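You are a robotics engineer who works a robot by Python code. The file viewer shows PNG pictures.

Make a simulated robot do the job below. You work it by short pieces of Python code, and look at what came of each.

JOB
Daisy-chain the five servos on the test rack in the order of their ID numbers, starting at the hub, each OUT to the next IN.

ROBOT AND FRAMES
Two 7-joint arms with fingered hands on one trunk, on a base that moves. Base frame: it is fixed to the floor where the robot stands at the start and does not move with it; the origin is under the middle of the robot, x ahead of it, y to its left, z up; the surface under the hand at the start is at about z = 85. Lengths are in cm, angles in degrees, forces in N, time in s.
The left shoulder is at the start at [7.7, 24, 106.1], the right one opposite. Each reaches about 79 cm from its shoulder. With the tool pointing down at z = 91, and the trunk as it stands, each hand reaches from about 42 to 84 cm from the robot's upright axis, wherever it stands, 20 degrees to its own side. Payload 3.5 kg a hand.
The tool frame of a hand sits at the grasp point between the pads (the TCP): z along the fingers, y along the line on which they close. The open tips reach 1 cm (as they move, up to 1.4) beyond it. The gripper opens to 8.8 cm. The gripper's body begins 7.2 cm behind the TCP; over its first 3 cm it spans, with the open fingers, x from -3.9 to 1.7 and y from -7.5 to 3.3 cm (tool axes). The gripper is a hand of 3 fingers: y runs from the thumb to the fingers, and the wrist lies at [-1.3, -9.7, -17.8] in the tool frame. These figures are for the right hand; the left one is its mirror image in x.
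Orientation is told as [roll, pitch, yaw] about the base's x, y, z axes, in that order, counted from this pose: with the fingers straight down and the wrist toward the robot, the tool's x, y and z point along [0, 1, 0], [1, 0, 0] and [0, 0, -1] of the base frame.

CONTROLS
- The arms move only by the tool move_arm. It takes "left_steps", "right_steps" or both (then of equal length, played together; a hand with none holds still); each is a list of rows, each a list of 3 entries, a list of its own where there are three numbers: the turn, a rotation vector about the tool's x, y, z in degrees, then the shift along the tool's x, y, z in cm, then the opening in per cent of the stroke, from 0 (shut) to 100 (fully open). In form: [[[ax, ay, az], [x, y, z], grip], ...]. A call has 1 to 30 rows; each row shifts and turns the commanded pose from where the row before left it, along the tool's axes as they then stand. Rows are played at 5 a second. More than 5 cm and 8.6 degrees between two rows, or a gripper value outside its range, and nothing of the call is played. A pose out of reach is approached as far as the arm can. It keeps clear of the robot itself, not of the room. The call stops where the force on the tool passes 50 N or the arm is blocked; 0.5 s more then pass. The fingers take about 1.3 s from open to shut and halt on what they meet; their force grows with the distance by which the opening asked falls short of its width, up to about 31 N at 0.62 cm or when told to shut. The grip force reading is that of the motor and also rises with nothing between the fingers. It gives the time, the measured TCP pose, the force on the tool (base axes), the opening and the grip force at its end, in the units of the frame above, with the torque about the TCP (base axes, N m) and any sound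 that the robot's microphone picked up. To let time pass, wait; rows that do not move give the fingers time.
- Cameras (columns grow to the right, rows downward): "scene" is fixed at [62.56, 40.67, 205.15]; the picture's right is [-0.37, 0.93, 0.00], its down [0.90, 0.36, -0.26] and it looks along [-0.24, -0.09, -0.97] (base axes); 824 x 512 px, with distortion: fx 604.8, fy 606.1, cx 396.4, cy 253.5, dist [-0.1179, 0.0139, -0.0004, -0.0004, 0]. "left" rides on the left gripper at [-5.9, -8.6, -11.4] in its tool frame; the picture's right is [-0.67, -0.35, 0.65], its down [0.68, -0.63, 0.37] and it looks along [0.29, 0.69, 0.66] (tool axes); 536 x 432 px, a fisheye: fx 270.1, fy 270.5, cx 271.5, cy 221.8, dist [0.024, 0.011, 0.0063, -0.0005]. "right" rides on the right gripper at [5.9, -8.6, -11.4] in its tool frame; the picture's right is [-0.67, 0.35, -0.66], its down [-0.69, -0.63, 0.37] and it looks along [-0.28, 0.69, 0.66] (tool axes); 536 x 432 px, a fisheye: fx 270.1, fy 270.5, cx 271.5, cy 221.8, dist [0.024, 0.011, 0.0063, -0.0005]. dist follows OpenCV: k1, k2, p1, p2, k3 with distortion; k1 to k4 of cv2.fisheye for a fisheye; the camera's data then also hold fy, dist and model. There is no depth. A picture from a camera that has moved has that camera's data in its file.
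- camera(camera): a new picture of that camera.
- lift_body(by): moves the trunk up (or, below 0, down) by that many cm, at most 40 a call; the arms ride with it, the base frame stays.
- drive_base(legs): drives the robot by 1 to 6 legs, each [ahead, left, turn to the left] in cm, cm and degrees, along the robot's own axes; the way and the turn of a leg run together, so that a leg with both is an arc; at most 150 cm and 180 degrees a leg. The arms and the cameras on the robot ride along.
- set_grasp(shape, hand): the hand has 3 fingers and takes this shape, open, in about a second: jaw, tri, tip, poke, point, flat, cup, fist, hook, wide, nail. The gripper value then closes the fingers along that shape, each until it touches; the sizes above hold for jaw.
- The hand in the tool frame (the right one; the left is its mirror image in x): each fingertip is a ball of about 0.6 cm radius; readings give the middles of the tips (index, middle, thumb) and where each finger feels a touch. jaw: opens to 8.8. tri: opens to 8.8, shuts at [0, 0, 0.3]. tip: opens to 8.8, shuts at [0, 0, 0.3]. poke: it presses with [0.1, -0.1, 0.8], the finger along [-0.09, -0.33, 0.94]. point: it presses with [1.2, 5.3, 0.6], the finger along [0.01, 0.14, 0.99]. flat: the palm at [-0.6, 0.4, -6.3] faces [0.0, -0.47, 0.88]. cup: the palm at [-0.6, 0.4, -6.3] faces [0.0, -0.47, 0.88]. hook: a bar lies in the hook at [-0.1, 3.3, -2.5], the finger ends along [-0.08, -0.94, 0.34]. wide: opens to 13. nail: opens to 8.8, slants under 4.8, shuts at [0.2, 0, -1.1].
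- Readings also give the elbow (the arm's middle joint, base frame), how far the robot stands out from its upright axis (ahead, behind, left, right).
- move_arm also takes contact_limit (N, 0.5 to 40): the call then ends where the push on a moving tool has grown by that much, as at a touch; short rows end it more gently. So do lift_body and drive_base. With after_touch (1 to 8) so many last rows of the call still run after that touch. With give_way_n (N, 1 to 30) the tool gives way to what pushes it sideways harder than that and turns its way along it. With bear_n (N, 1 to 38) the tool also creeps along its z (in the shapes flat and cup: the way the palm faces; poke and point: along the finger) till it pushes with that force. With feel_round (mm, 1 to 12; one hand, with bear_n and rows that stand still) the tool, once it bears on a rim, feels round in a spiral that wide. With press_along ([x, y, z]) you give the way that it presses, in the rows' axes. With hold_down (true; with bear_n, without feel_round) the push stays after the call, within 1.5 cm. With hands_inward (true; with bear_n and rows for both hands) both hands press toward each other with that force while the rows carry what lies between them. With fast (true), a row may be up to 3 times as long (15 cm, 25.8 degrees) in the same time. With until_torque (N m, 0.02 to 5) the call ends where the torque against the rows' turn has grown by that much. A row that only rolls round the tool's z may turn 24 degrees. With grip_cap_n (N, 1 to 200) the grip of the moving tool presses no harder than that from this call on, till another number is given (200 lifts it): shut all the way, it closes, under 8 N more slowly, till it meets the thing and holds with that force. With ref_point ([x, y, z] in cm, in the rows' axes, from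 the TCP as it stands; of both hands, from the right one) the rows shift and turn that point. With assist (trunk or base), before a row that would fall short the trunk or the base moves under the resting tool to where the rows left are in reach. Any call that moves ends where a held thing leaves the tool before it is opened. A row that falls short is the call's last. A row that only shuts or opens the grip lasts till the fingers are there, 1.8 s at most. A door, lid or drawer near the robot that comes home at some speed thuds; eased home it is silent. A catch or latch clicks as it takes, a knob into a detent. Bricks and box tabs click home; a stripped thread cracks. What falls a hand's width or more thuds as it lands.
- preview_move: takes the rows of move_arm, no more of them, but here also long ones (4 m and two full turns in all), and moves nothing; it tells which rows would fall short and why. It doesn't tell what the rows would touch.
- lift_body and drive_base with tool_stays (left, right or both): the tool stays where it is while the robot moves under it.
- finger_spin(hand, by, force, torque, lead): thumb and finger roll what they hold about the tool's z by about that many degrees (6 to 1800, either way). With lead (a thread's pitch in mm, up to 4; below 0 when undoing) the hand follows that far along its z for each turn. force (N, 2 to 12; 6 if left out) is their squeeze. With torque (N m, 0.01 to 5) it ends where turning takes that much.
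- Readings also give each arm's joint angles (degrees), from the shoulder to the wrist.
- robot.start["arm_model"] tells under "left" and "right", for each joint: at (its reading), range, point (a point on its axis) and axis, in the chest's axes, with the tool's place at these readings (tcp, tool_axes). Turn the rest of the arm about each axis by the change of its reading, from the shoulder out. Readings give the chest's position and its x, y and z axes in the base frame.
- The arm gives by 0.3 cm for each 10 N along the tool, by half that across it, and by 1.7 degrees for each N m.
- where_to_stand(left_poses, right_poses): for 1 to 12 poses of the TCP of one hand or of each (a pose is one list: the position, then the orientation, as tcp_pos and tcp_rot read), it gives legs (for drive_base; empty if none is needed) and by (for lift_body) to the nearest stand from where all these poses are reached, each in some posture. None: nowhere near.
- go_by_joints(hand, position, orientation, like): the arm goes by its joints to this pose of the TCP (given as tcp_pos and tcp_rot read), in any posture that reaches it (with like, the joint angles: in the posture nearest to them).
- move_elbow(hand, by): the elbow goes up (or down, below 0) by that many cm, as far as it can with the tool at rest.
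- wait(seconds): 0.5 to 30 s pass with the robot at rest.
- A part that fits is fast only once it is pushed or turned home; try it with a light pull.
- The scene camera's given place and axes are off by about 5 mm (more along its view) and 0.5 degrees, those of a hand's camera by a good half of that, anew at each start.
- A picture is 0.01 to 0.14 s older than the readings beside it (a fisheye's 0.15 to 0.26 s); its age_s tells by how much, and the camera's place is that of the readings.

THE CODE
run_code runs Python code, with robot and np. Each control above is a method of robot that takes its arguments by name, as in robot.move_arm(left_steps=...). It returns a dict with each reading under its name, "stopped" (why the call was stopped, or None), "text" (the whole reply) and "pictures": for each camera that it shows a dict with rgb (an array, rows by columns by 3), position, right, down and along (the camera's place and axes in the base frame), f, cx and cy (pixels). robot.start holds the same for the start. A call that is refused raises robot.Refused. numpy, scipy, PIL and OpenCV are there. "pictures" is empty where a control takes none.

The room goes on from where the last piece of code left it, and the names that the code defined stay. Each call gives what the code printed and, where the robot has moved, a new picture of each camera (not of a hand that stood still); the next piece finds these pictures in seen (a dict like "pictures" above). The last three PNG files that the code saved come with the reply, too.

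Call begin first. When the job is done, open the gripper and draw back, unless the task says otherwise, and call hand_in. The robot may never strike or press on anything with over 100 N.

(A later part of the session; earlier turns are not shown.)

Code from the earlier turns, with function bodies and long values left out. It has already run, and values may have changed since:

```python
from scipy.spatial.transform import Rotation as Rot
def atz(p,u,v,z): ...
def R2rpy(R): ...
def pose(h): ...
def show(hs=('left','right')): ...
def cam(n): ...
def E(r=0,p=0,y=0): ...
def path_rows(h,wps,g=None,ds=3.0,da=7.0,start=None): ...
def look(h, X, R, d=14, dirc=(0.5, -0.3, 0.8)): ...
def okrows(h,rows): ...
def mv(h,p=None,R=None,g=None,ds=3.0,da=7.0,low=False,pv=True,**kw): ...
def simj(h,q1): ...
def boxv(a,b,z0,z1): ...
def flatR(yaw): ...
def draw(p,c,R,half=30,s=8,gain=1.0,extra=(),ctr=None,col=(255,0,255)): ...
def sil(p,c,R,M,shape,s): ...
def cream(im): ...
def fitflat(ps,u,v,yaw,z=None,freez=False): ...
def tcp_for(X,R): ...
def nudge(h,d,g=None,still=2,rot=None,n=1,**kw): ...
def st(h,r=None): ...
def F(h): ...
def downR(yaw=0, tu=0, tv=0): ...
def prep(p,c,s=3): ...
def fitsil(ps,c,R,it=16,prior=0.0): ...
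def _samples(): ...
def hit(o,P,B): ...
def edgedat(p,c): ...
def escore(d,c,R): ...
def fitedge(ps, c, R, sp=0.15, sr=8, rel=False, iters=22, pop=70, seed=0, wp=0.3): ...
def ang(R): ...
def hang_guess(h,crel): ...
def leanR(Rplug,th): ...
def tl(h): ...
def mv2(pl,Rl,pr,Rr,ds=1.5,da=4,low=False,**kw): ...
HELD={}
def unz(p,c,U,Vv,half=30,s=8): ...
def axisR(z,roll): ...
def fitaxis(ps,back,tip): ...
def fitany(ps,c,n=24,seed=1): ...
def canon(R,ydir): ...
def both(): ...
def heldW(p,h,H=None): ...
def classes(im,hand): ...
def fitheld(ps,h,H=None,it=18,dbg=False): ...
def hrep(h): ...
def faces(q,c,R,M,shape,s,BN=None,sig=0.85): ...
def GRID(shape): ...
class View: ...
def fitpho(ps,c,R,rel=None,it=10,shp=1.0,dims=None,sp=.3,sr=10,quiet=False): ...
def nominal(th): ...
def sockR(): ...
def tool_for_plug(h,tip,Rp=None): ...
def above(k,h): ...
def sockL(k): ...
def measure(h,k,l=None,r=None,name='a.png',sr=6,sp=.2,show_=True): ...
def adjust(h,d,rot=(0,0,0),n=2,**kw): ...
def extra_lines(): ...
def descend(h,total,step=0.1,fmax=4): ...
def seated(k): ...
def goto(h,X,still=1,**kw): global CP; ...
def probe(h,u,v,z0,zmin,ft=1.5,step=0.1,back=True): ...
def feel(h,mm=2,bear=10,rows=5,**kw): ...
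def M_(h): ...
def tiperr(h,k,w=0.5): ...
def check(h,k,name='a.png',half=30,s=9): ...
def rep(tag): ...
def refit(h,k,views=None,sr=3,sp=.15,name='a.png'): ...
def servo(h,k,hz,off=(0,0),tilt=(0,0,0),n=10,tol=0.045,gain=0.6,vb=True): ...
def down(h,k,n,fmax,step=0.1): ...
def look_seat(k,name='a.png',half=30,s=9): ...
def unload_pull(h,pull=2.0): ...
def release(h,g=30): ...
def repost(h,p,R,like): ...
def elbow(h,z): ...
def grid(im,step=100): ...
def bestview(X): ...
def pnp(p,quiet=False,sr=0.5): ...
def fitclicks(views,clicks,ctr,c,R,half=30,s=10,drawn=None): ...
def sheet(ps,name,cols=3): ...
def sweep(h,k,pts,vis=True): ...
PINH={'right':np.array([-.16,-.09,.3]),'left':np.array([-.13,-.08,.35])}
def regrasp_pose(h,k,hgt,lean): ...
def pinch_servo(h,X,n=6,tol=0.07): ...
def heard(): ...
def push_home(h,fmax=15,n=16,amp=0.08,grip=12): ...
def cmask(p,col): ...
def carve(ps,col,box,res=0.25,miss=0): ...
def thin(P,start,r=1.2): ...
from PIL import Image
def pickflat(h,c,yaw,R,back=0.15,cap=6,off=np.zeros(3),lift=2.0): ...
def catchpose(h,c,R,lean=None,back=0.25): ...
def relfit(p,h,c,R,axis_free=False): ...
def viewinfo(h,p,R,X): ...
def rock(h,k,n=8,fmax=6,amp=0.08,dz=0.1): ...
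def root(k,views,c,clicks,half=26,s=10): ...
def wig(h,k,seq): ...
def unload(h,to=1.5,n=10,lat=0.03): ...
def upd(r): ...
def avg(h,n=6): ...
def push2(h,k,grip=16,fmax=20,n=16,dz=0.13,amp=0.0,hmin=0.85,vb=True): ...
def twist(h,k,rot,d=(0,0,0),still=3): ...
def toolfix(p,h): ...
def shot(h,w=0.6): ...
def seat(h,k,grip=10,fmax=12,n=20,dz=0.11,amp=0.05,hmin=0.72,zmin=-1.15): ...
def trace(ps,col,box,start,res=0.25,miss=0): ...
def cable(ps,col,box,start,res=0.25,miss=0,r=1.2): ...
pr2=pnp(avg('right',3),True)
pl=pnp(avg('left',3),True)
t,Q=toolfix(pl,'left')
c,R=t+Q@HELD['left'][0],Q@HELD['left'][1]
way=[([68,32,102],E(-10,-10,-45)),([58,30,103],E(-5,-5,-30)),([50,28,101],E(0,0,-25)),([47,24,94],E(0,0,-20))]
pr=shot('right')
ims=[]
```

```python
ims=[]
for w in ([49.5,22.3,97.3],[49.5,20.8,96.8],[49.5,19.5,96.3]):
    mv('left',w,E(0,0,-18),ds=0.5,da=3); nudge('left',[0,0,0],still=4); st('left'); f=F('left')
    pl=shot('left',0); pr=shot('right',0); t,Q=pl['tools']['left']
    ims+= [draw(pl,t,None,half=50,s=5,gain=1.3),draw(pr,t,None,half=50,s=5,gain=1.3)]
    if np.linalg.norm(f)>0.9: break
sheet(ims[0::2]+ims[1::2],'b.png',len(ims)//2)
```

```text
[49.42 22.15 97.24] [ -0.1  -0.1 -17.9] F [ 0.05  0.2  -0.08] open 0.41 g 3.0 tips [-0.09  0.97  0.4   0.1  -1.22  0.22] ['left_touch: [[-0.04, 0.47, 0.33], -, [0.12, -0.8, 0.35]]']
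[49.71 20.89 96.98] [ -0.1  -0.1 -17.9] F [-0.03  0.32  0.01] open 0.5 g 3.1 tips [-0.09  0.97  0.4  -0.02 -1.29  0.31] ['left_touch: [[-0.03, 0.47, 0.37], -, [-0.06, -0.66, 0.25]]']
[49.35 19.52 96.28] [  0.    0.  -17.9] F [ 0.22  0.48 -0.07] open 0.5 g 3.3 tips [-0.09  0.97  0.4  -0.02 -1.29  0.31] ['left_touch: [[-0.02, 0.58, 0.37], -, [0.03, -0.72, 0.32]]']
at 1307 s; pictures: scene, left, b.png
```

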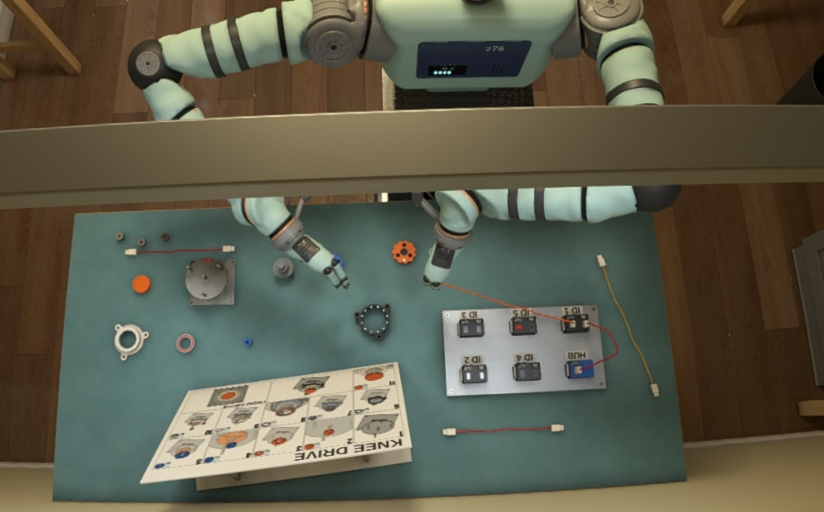

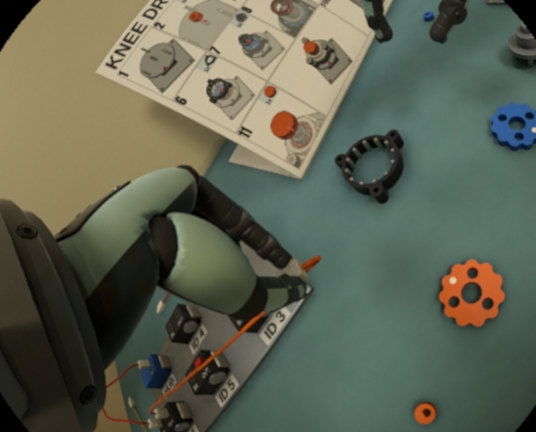

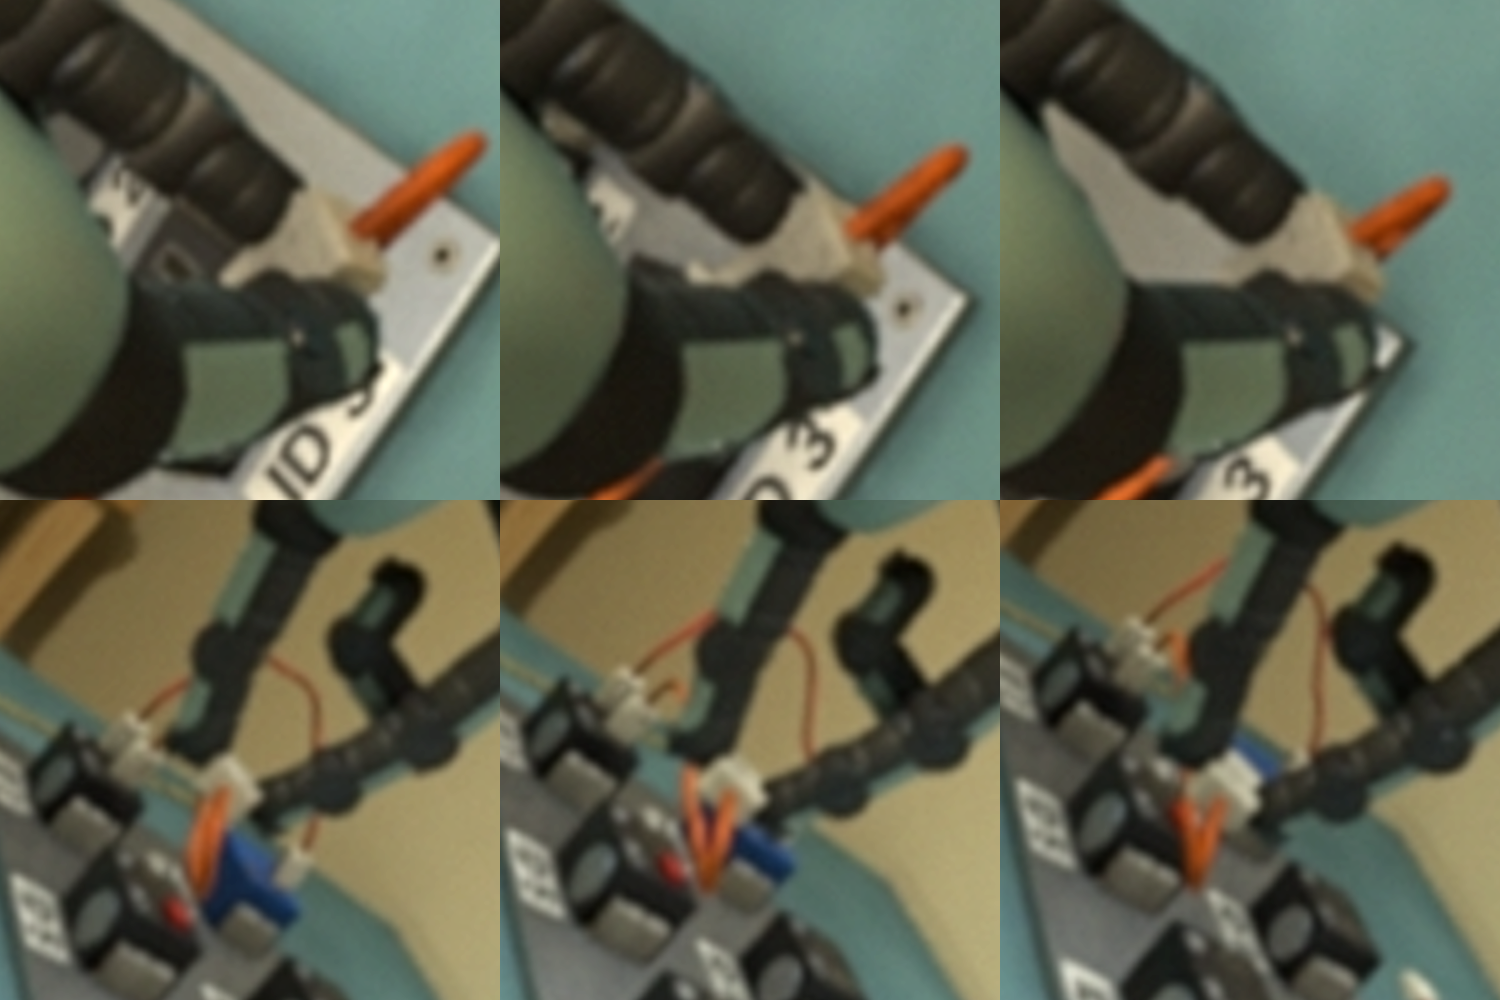

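```python
mv('left',[49,19.7,89.5],E(0,0,-18),ds=0.7,da=3,low=True); nudge('left',[0,0,0],still=4); st('left')
ims=[]
for cap in (1.8,1.0):
    nudge('left',[0,0,0],still=6,grip_cap_n=cap); st('left')
    pl=shot('left',0); pr=shot('right',0); t,Q=pl['tools']['left']
    ims+= [draw(pl,t,None,half=50,s=5,gain=1.3),draw(pr,t,None,half=50,s=5,gain=1.3)]
sheet(ims[0::2]+ims[1::2],'b.png',len(ims)//2)
```

```text
[49.03 19.7  89.47] [  0.    0.  -17.9] F [0.2  0.27 0.1 ] open 0.51 g 2.8 tips [-0.09  0.97  0.4  -0.08 -1.23  0.26] ['left_touch: [[-0.08, 0.41, 0.4], -, [-0.11, -0.61, 0.33]]']
[49.02 19.7  89.47] [  0.    0.  -17.9] F [ 0.21  0.06 -0.05] open 0.29 g 2.1 tips [-0.09  0.97  0.4   0.   -1.21  0.29] ['left_touch: [[-0.06, 0.47, 0.38], -, [-0.06, -0.68, 0.36]]']
[49.02 19.7  89.47] [  0.    0.  -17.9] F [-0.03  0.47 -0.19] open 0.41 g 0.7 tips [ 0.06  0.91  0.4   0.   -1.21  0.29] ['left_touch: [[-0.02, 0.56, 0.4], -, [0.02, -0.68, 0.33]]']
at 1314 s; pictures: scene, left, b.png
```

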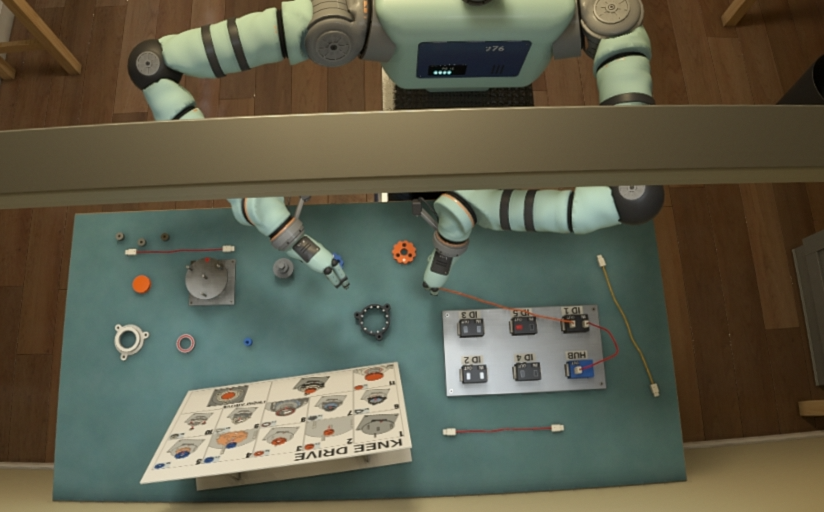

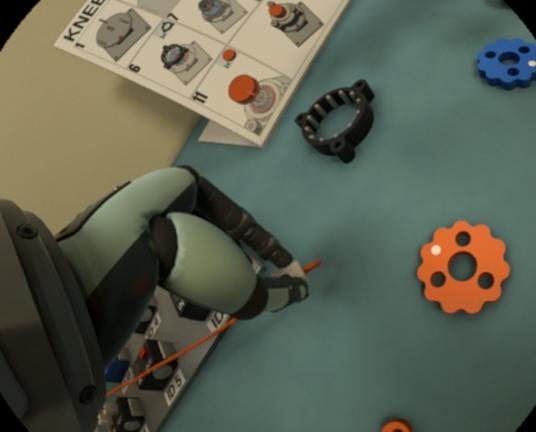

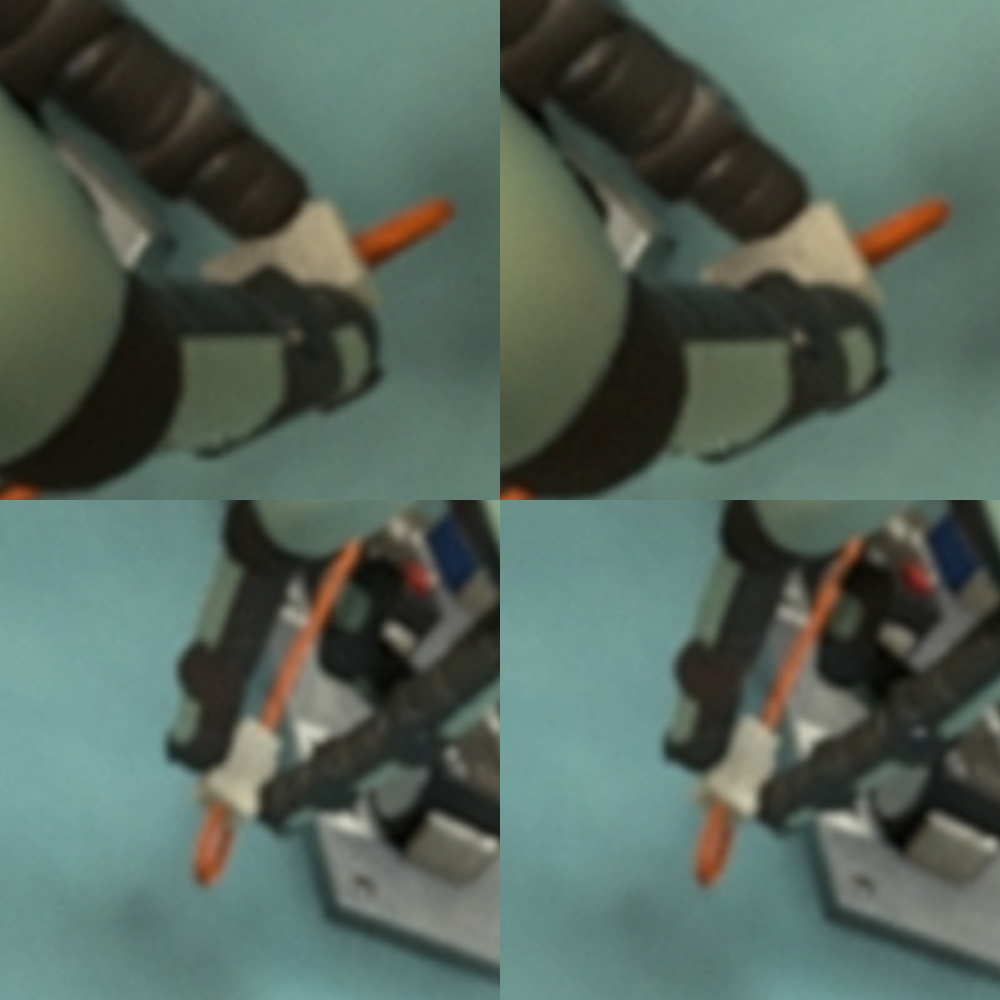

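```python
ims=[]
for i in range(4):
    r=nudge('left',[-0.2,-0.65,0],n=2,still=5); st('left'); f=F('left')
    pl=shot('left',0); pr=shot('right',0); t,Q=pl['tools']['left']
    ims+= [draw(pl,t,None,half=50,s=4,gain=1.3),draw(pr,t,None,half=50,s=4,gain=1.3)]
    if np.linalg.norm(f)>1.0 or r['stopped']: break
sheet(ims[0::2]+ims[1::2],'b.png',len(ims)//2)
```

```text
[48.6  19.13 89.63] [  0.    0.  -17.9] F [0.08 0.08 0.05] open 0.41 g 0.7 tips [ 0.06  0.91  0.4   0.   -1.21  0.29] ['left_touch: [[-0.1, 0.49, 0.39], -, [-0.01, -0.81, 0.29]]']
STOP stopped in row 5 (left hand): the held thing left the tool; the commanded pose is now the measured one
[48.72 18.46 89.39] [ -0.1   0.  -17.9] F [-0.24 -0.23  0.23] open 0.02 g 0.9 tips [-0.07  0.38  0.46 -0.01 -0.71  0.3 ] []
at 1317 s; pictures: scene, left, b.png
```

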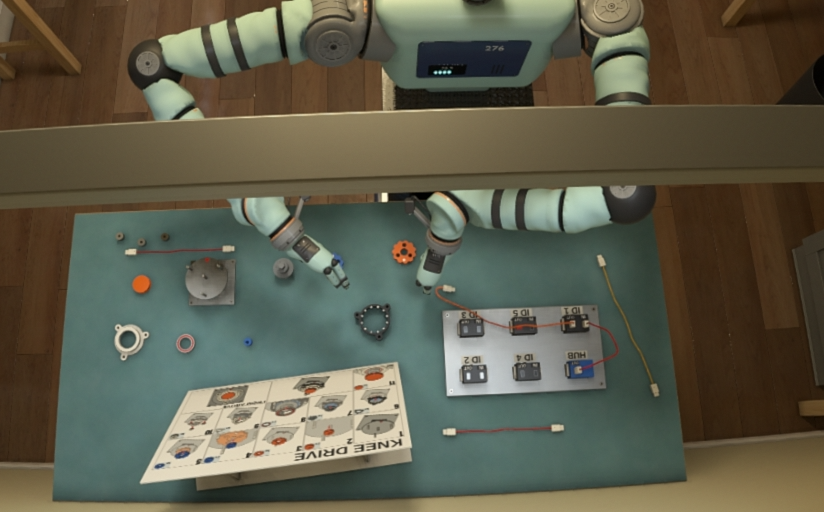

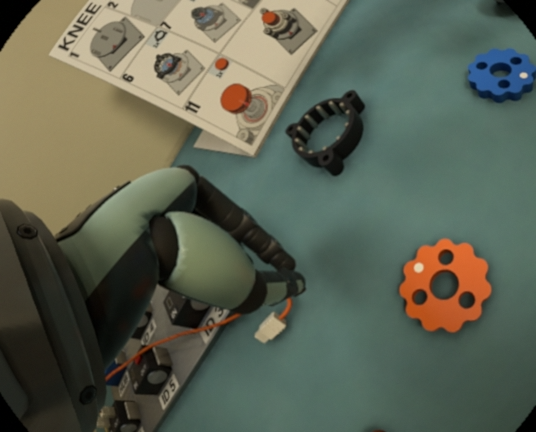

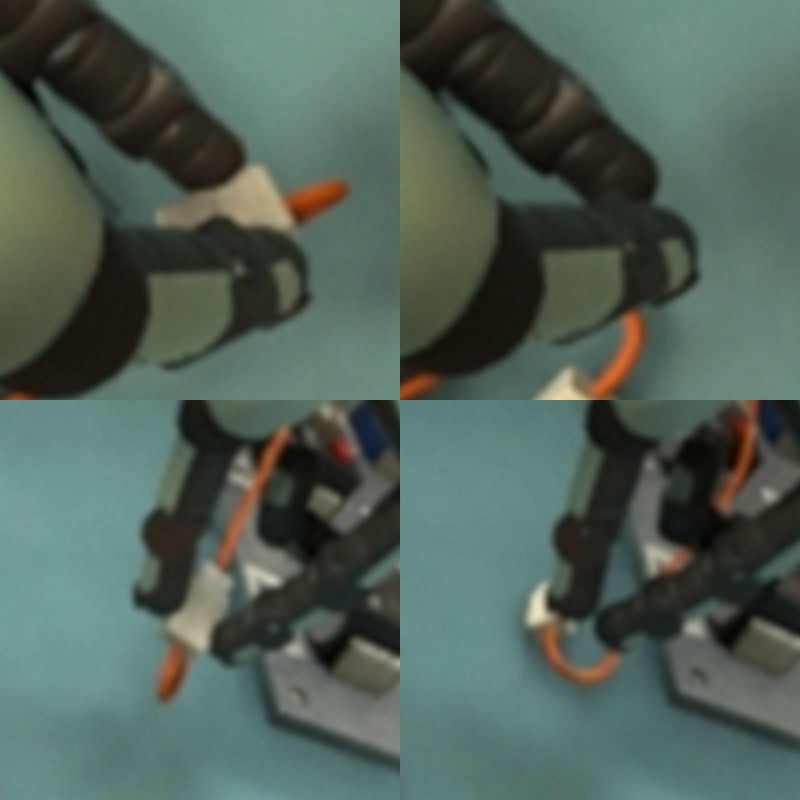

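```python
nudge('left',[0,0,3],n=3,g=30,grip_cap_n=7); mv('left',[49,21,94],E(0,0,-18)); v1=pnp(shot('left'),True)
mv('left',[50,25,93],E(0,-15,-50)); v2=pnp(shot('left'),True); v3=pnp(shot('right',0),True); ps=cam('scene')
X=atz(ps,449,288,85.3); print(X)
X=np.array(X,float).ravel()
c,R=fitany([v1,v2,v3],X) ; print(c,R)
sheet([draw(p,c,R,half=36,s=7,gain=1.3) for p in (v1,v2,v3)]+[draw(p,c,None,half=36,s=7,gain=1.3) for p in (v1,v2,v3)],'b.png',3)
```

```text
pnp: no features
[49.57 23.7  85.3 ]
[5100, 5158, 5163, 5186, 5201, 5209]
[49.79 22.9  85.71] [[-0.88  0.43  0.21]
 [ 0.21 -0.05  0.98]
 [ 0.43  0.9  -0.04]]
at 1322 s; pictures: scene, left, b.png
```

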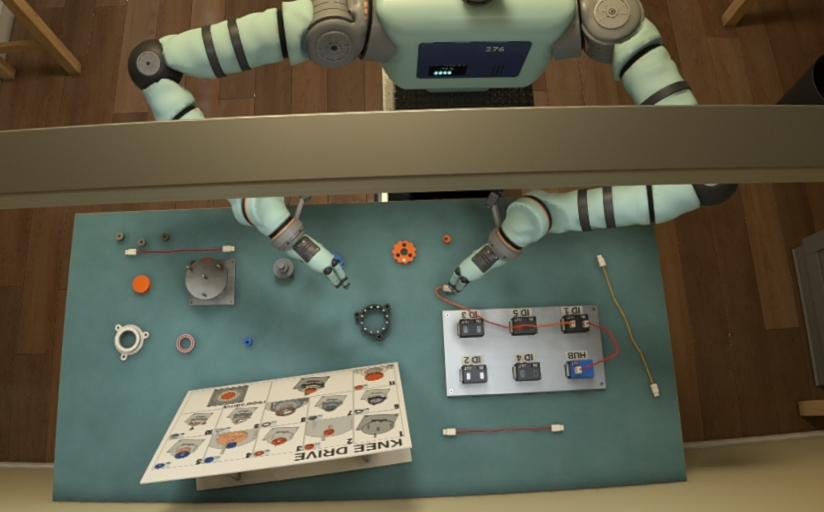

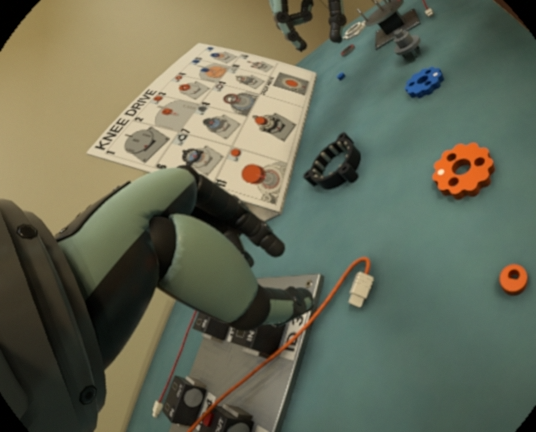

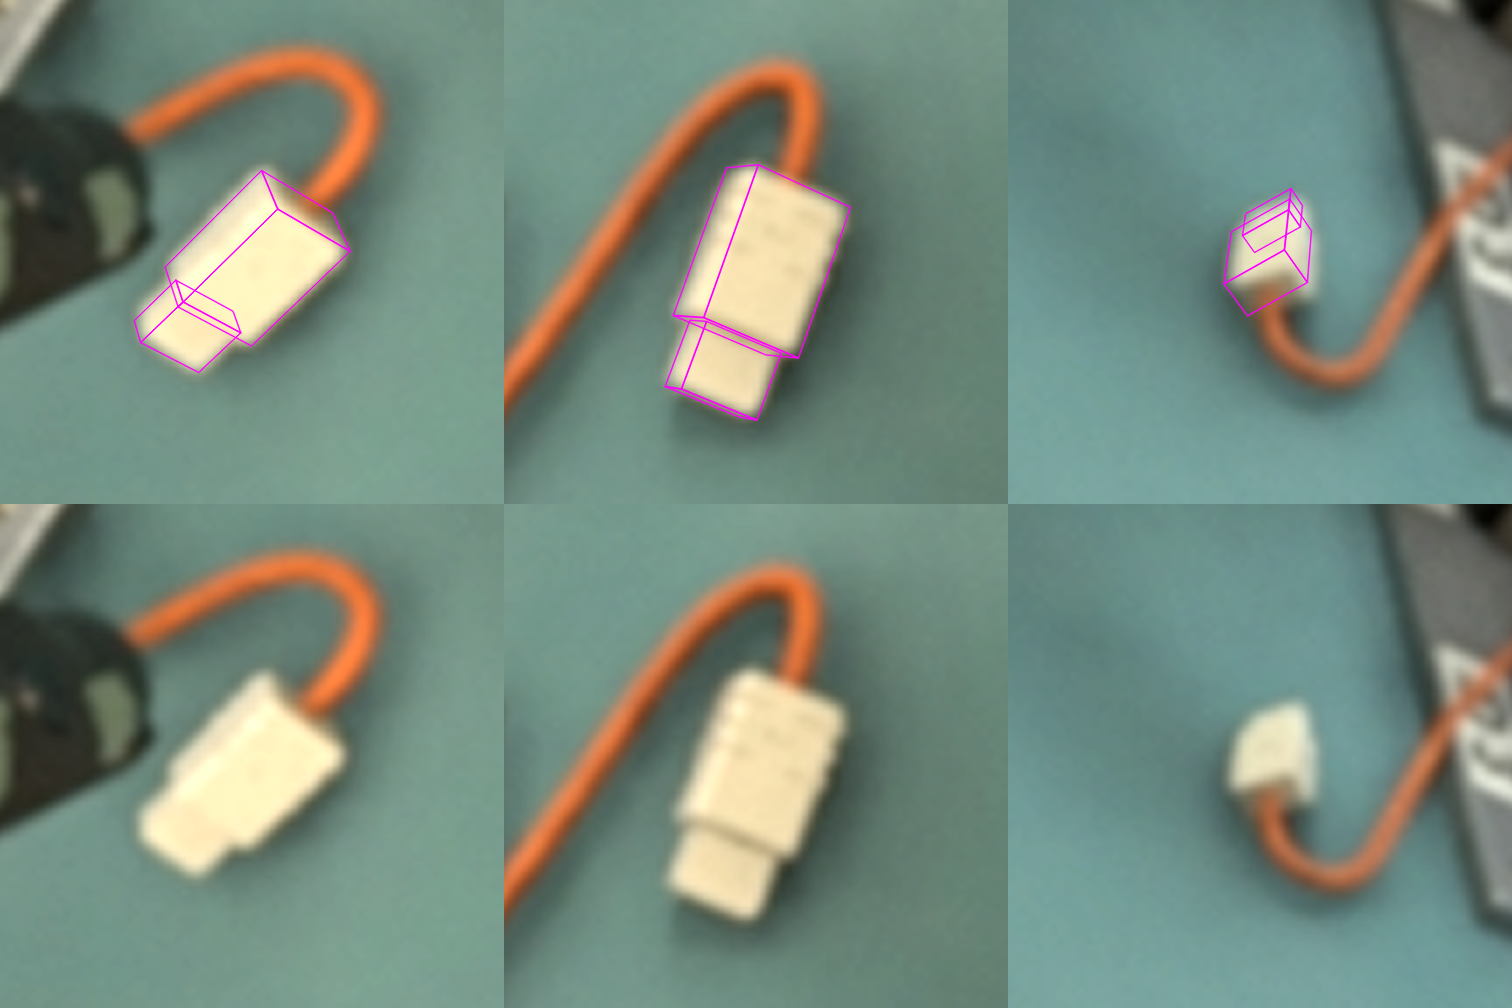

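```python
mv('left',[50,33,95],E(0,-20,-75))
print(okrows('right',path_rows('right',[(np.array([50,14,95.]),E(25,-10,15)),(np.array([50,19.5,90.]),E(45,0,-12)),(np.array([49.8,22.5,86.3]),E(45,0,-12))],None,3,7)))
mv('right',[50,14,95],E(25,-10,15)); w1=shot('right'); mv('right',[51,19,91],E(45,0,-12),low=True); w2=shot('right'); w3=shot('left',0); print(show())
c,R=np.array([49.79,22.9,85.6]),R
res=[]
for roll in (-40,-20,0,20,40,60):
    Rn=R@Rot.from_rotvec([0,0,np.radians(roll)]).as_matrix(); o=fitsil([v1,v2,w1,w2,w3],c,Rn); res.append(o); print(roll,o[0],o[1][:,1],o[1][:,2],o[2])
c,R,_=min(res,key=lambda o:o[2])
sheet([draw(p,c,R,half=30,s=6,gain=1.1) for p in (v1,v2,w1,w2,w3)]+[draw(p,c,None,half=30,s=6,gain=1.0) for p in (v1,v2,w1,w2,w3)],'b.png',5)
```

```text
(True, 'every row is in reach')
left [50.33 32.88 94.99] [ -0.1 -20.  -75.1] F [ 0.15 -0.4   0.7 ] open 2.52 g 0.0 J [94.0, 62.1, -110.6, 112.6, 16.0, 7.6, 63.5]
right [50.94 19.   90.9 ] [ 45.    0.1 -12.1] F [0.05 0.85 0.4 ] open 2.85 g 0.1 J [59.9, 60.9, -83.4, 125.2, 17.6, -55.8, 156.0]
stopped None base [ 5.97 26.51] 23.7 clock 1328.1
None
-40 [49.7  22.95 85.87] [ 0.62 -0.08  0.78] [ 0.22  0.97 -0.07] 11956.0810546875
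-20 [49.7  22.95 85.87] [ 0.62 -0.08  0.78] [ 0.22  0.97 -0.07] 11955.416015625
0 [49.7  22.95 85.87] [ 0.49 -0.05  0.87] [ 0.21  0.97 -0.06] 11946.8095703125
20 [49.7  22.95 85.87] [ 0.62 -0.08  0.78] [ 0.22  0.97 -0.07] 11955.853515625
40 [49.7  22.95 85.88] [ 0.97 -0.22  0.08] [ 0.22  0.97 -0.08] 12100.02734375
60 [49.7  22.95 85.88] [ 0.97 -0.22  0.07] [ 0.22  0.97 -0.08] 12099.7314453125
at 1328 s; pictures: scene, right, left, b.png
```

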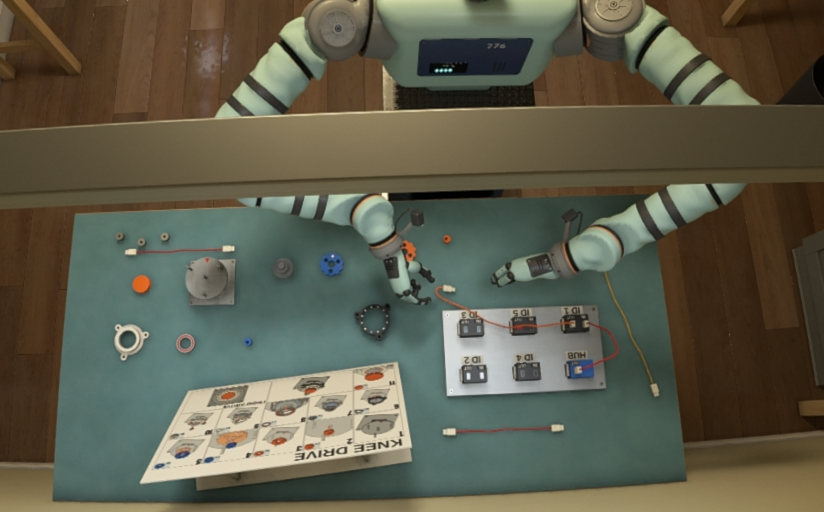

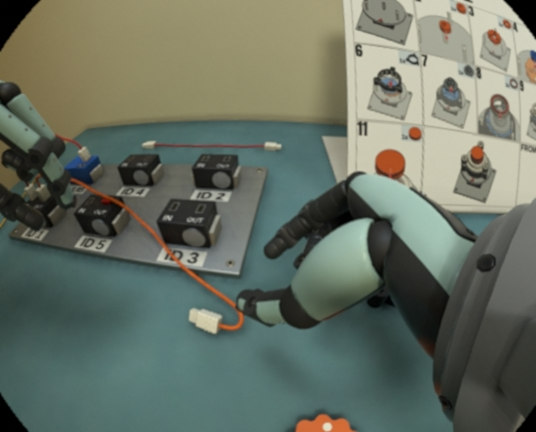

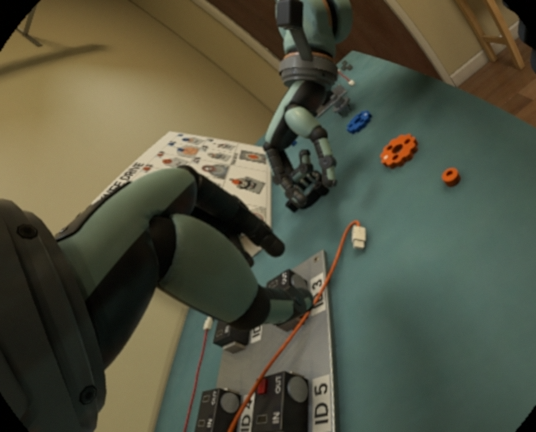

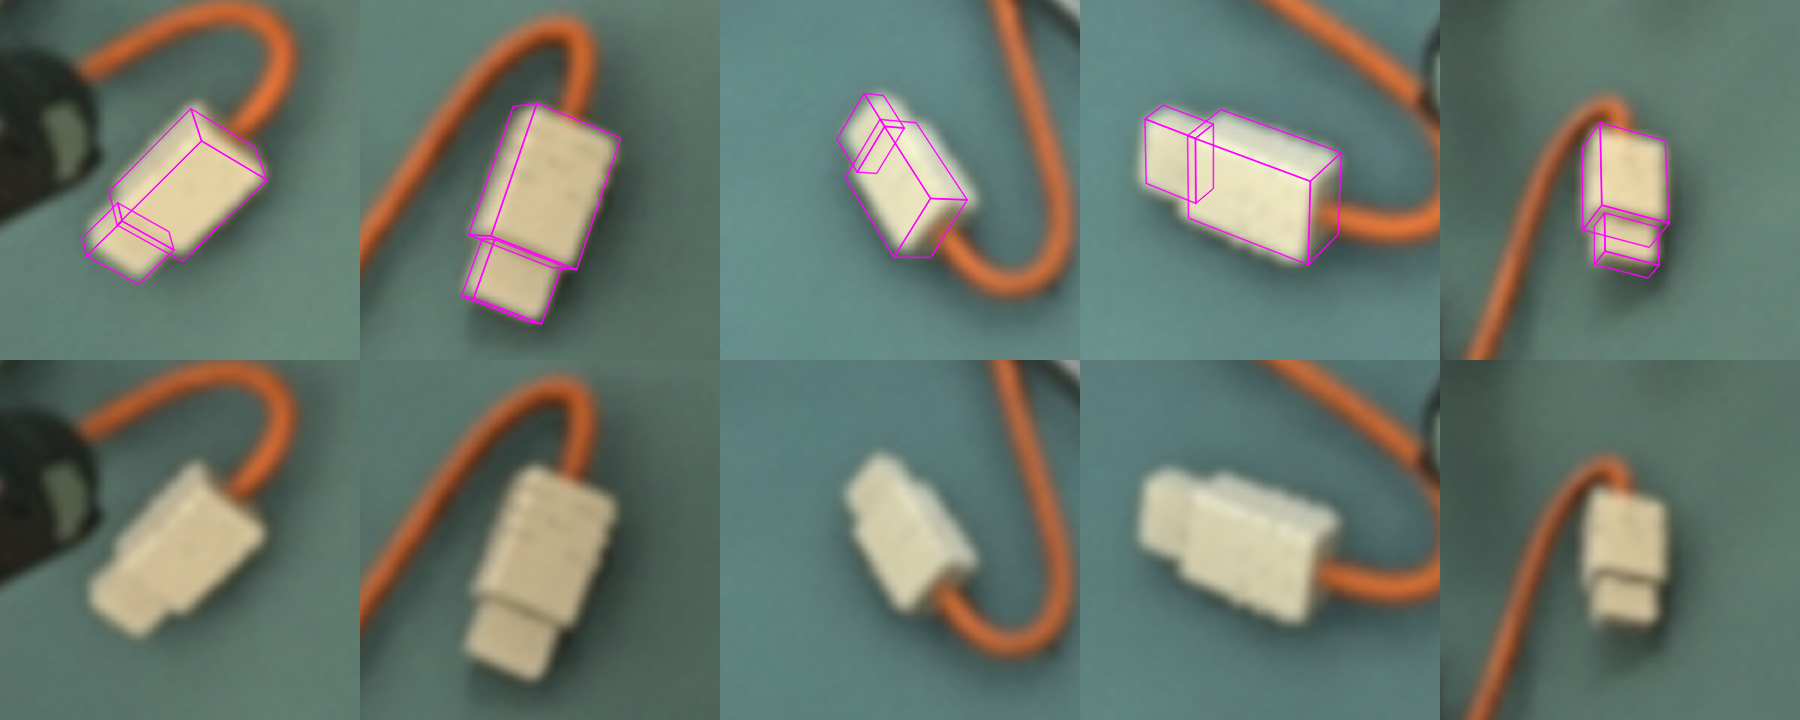

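```python
nose=np.array([0.215,0.975,-0.06]); nose/=np.linalg.norm(nose)
hz=np.cross(nose,[0,0,1]); hz/=np.linalg.norm(hz); up=np.cross(hz,nose); a_=np.radians(14)
ya=np.cos(a_)*hz-np.sin(a_)*up; Rp=np.array([np.cross(ya,nose),ya,nose]).T
Qp=leanR(Rp,-38); cp=np.array([49.7,22.95,85.87]); tp=cp-0.2*nose-Qp@PINH['right']; print(tp,R2rpy(Qp))
way=[(tp-3*Qp[:,2]+[0,0,1],Qp),(tp,Qp),(tp+[0,0,8],Qp),(np.array([57,27,99.]),E(10,0,45)),(np.array([66,29,96.]),E(-38,0,90)),(np.array([67.5,28.5,90.]),E(-38,0,90))]
print(okrows('right',path_rows('right',way,None,3,7)))
mv('right',*way[0],g=24,low=True,ds=1); w4=shot('right'); w5=shot('left',0); st('right')
o=fitsil([v2,w2,w3,w4,w5],c,R); print(o[0],o[1][:,1],o[1][:,2]); print(show())
sheet([draw(p,o[0],o[1],half=40,s=6,gain=1.1) for p in (w4,w5)],'b.png',5)
```

```text
[49.78 22.56 86.15] [ 48.46  13.97 -13.29]
(True, 'every row is in reach')
[49.84 20.25 88.97] [ 48.4  13.9 -13.3] F [0.16 0.37 0.3 ] open 2.35 g 0.1 tips [ 0.04  1.69  0.3   0.04 -1.7   0.22] []
[49.74 22.93 85.83] [ 0.55 -0.06  0.84] [ 0.21  0.98 -0.07]
left [50.35 32.88 94.99] [ -0.1 -20.  -75.1] F [0.4  0.15 0.1 ] open 2.52 g 0.0 J [93.9, 62.1, -110.5, 112.5, 16.0, 7.6, 63.5]
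right [49.84 20.25 88.97] [ 48.4  13.9 -13.3] F [0.16 0.37 0.3 ] open 2.35 g 0.1 J [55.5, 58.5, -77.8, 121.7, 30.5, -49.8, 150.5]
stopped None base [ 5.97 26.51] 23.7 clock 1329.7
None
at 1330 s; pictures: scene, right, b.png
```

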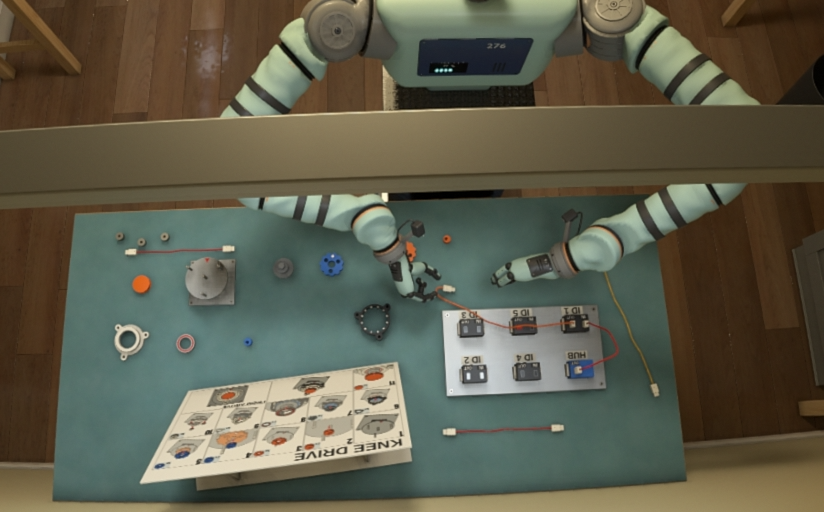

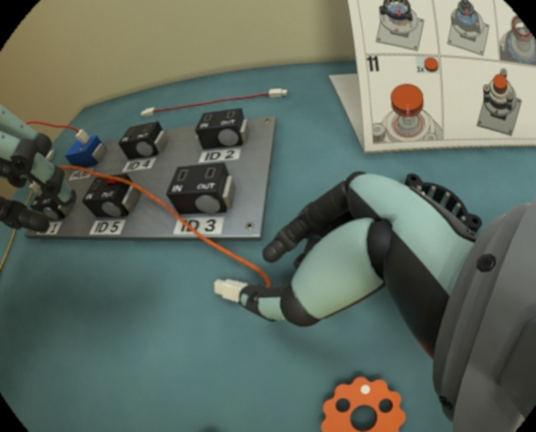

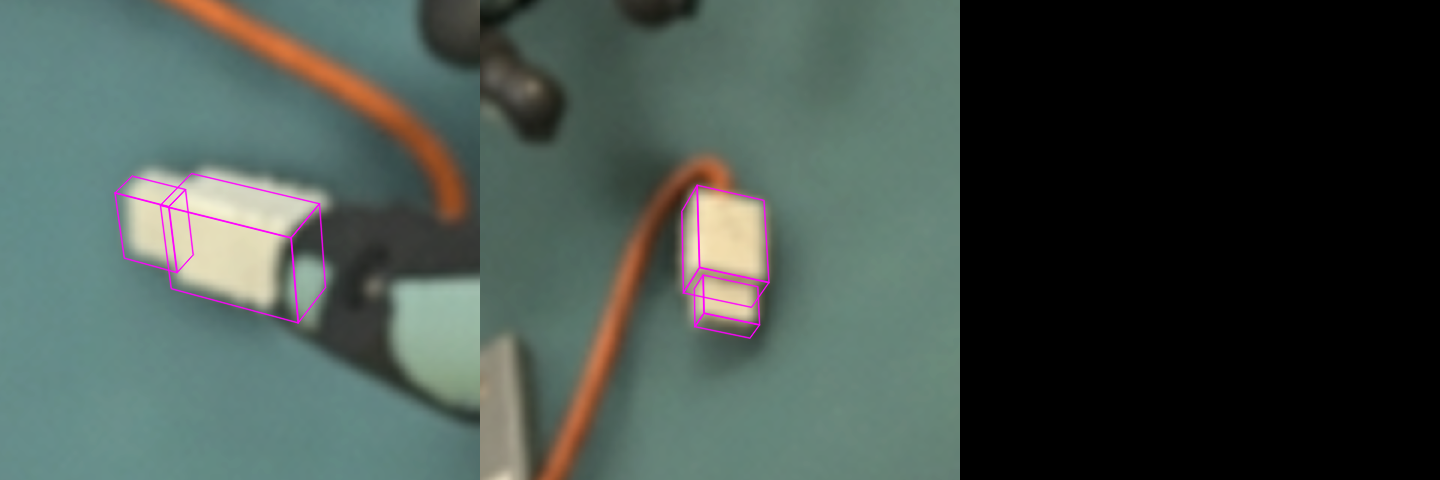

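```python
cp=np.array([49.76,22.93,85.85]); tp=cp-0.2*nose-Qp@PINH['right']
mv('right',tp+[0,0,1.6],Qp,g=20,low=True,ds=0.7); nudge('right',[0,0,0],still=2)
p=shot('right'); e=tp+[0,0,1.6]-0.5*(p['tools']['right'][0]+pose('right')[0]); print(e)
r=nudge('right',[e[0]*.7,e[1]*.7,-1.6+e[2]*.7],n=16,still=2,contact_limit=2.0); st('right')
w4=shot('right'); w5=shot('left',0); t,Q=w4['tools']['right']; pin=t+Q@PINH['right']; print(pin-cp)
L=[np.array([pin-1.5*Q[:,1],pin+1.5*Q[:,1]]),np.array([pin,pin-0.7*Q[:,2]])]
sheet([draw(p,o[0],o[1],half=40,s=7,gain=1.2,extra=L) for p in (w4,w5)],'b.png',2)
```

```text
[-0.07 -0.01 -0.05]
STOP stopped in row 17 (right hand): the force on the tool changed by as much as was asked; the commanded pose now lies on the row's line, as far along as the tool got
[49.63 22.48 86.31] [ 48.4  13.8 -13.3] F [ 0.82 -0.36  3.7 ] open 1.72 g 0.0 tips [ 0.    1.38  0.47 -0.02 -1.5   0.22] ['right_touch: [[-0.42, 1.46, 0.97], -, -]']
[-0.16 -0.27  0.1 ]
at 1337 s; pictures: scene, right, b.png
```

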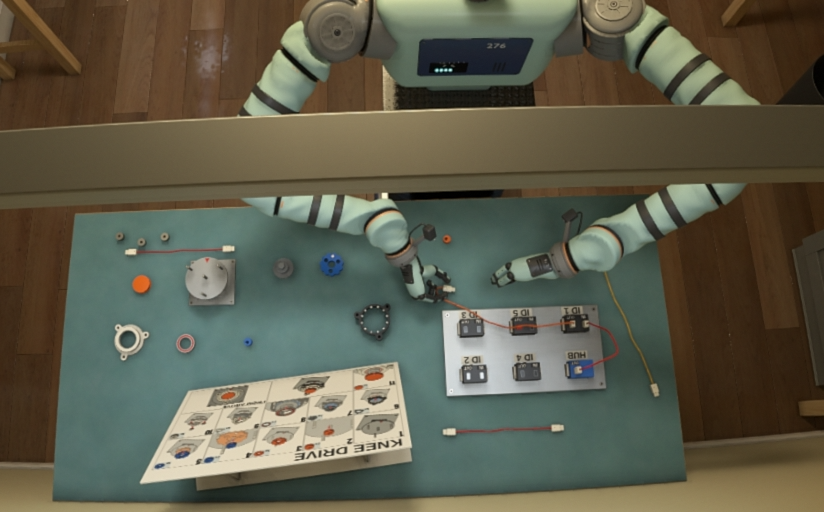

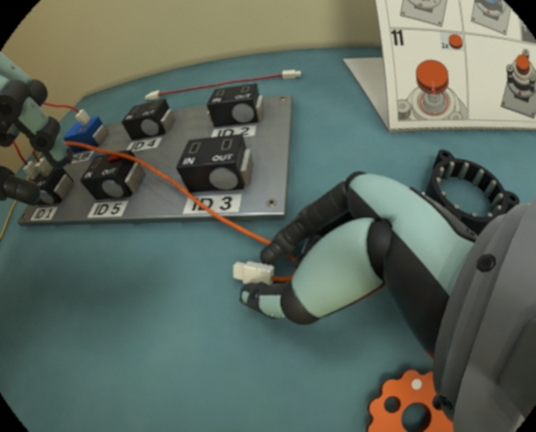

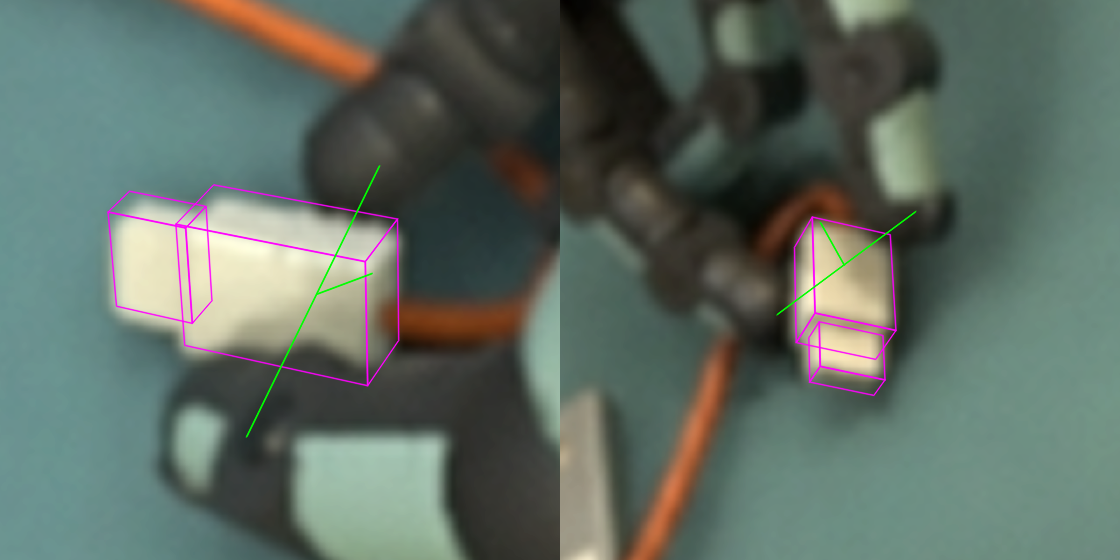

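```python
nudge('right',[0.08,0.08,0.08],still=2); print(F('right'))
nudge('right',[0,0,0],g=0,still=5,grip_cap_n=5); st('right')
nudge('right',[0,0.5,3],n=6,still=2); st('right'); nudge('right',[0,0,0],still=3,grip_cap_n=9); st('right')
w4=shot('right'); w5=shot('left',0); t,Q=w4['tools']['right']
Rx=nominal(-38)@Rot.from_rotvec([0,0,np.pi/2]).as_matrix()
HELD['right']=(PINH['right']+0.2*Rx[:,2],Rx); hrep('right')
sheet([draw(p,*heldW(p,'right'),half=30,s=9,gain=1.2) for p in (w4,w5)]+[draw(p,heldW(p,'right')[0],None,half=30,s=9,gain=1.2) for p in (w4,w5)],'b.png',2)
```

```text
[-0.74 -0.06  0.9 ]
[49.72 22.58 86.42] [ 48.4  13.9 -13.3] F [-0.11  0.12  1.31] open 0.0 g 5.3 tips [ 0.11  0.12  0.36 -0.01 -0.81  0.26] []
[49.8  23.06 89.25] [ 48.4  13.9 -13.3] F [ 0.15 -0.    0.3 ] open 0.0 g 5.0 tips [ 0.21  0.18  0.37 -0.02 -0.68  0.2 ] []
[49.8  23.06 89.23] [ 48.4  13.9 -13.3] F [0.02 0.25 0.19] open 0.0 g 8.7 tips [ 0.36  0.09  0.4  -0.08 -0.43  0.16] []
right c [ 0.   -0.09  0.48] nose [0.62 0.   0.79] wide [-0.79  0.    0.62] tip [ 0.97 -0.09  1.71] tool rpy for plug down [-38.   0.  90.]
at 1343 s; pictures: scene, right, b.png
```

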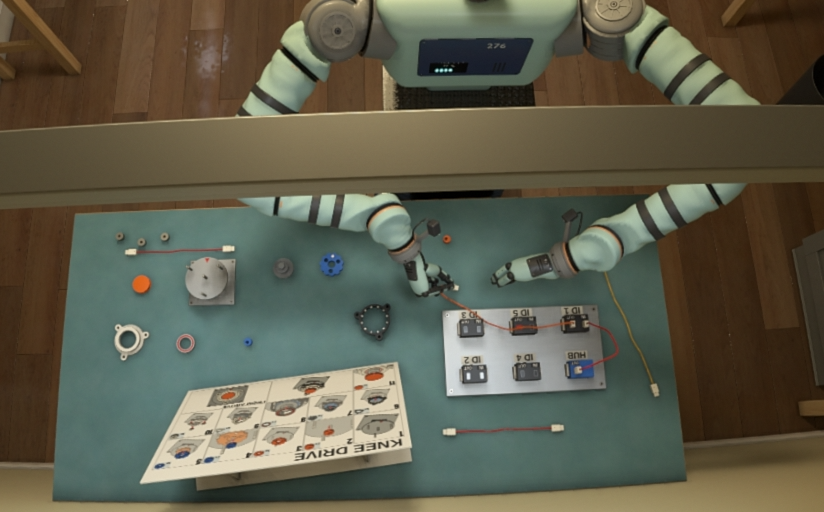

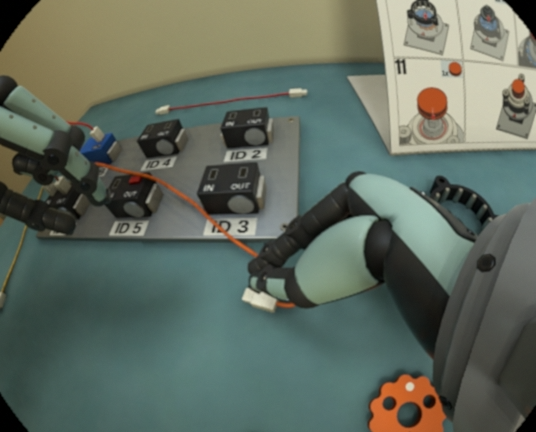

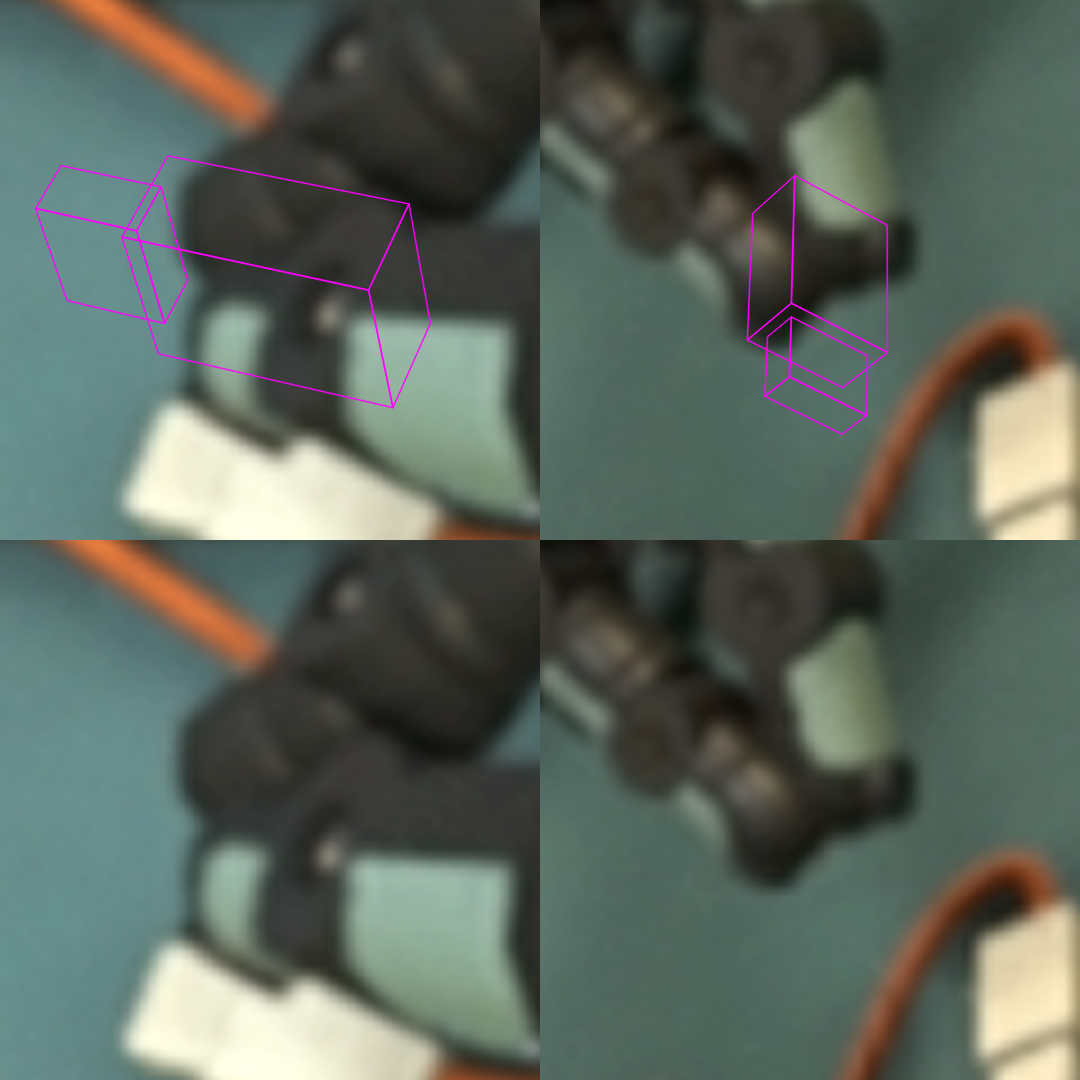

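```python
nudge('right',[0,0,0],g=26,still=1,grip_cap_n=6); mv('right',[51,18.5,90.5],E(45,0,-12),low=True); w2=shot('right'); w3=shot('left',0)
mv('right',[52,17,94],E(10,-10,25)); w1=shot('right')
mv('left',[47,28,92],E(0,0,-60),low=True); w4=shot('left')
res=[]
for roll in (-40,0,30,60,90):
    Rn=o[1]@Rot.from_rotvec([0,0,np.radians(roll)]).as_matrix(); o2=fitsil([w1,w2,w3,w4],np.array([49.6,23.3,85.5]),Rn); res.append(o2); print(roll,o2[0],o2[1][:,1],o2[1][:,2],o2[2])
c,R,_=min(res,key=lambda o:o[2])
sheet([draw(p,c,R,half=36,s=6,gain=1.0) for p in (w1,w2,w3,w4)]+[draw(p,c,None,half=36,s=6,gain=1.0) for p in (w1,w2,w3,w4)],'b.png',4)
```

```text
-40 [49.36 23.57 85.55] [ 0.59 -0.11  0.8 ] [ 0.24  0.97 -0.05] 7991.39599609375
0 [49.36 23.57 85.55] [ 0.59 -0.11  0.8 ] [ 0.24  0.97 -0.05] 7991.3134765625
30 [49.36 23.58 85.55] [ 0.97 -0.25  0.04] [ 0.25  0.97 -0.05] 7791.7685546875
60 [49.36 23.58 85.55] [ 0.97 -0.25  0.04] [ 0.25  0.97 -0.06] 7791.75244140625
90 [49.36 23.58 85.55] [ 0.97 -0.25  0.05] [ 0.25  0.97 -0.05] 7789.79541015625
at 1353 s; pictures: scene, right, left, b.png
```

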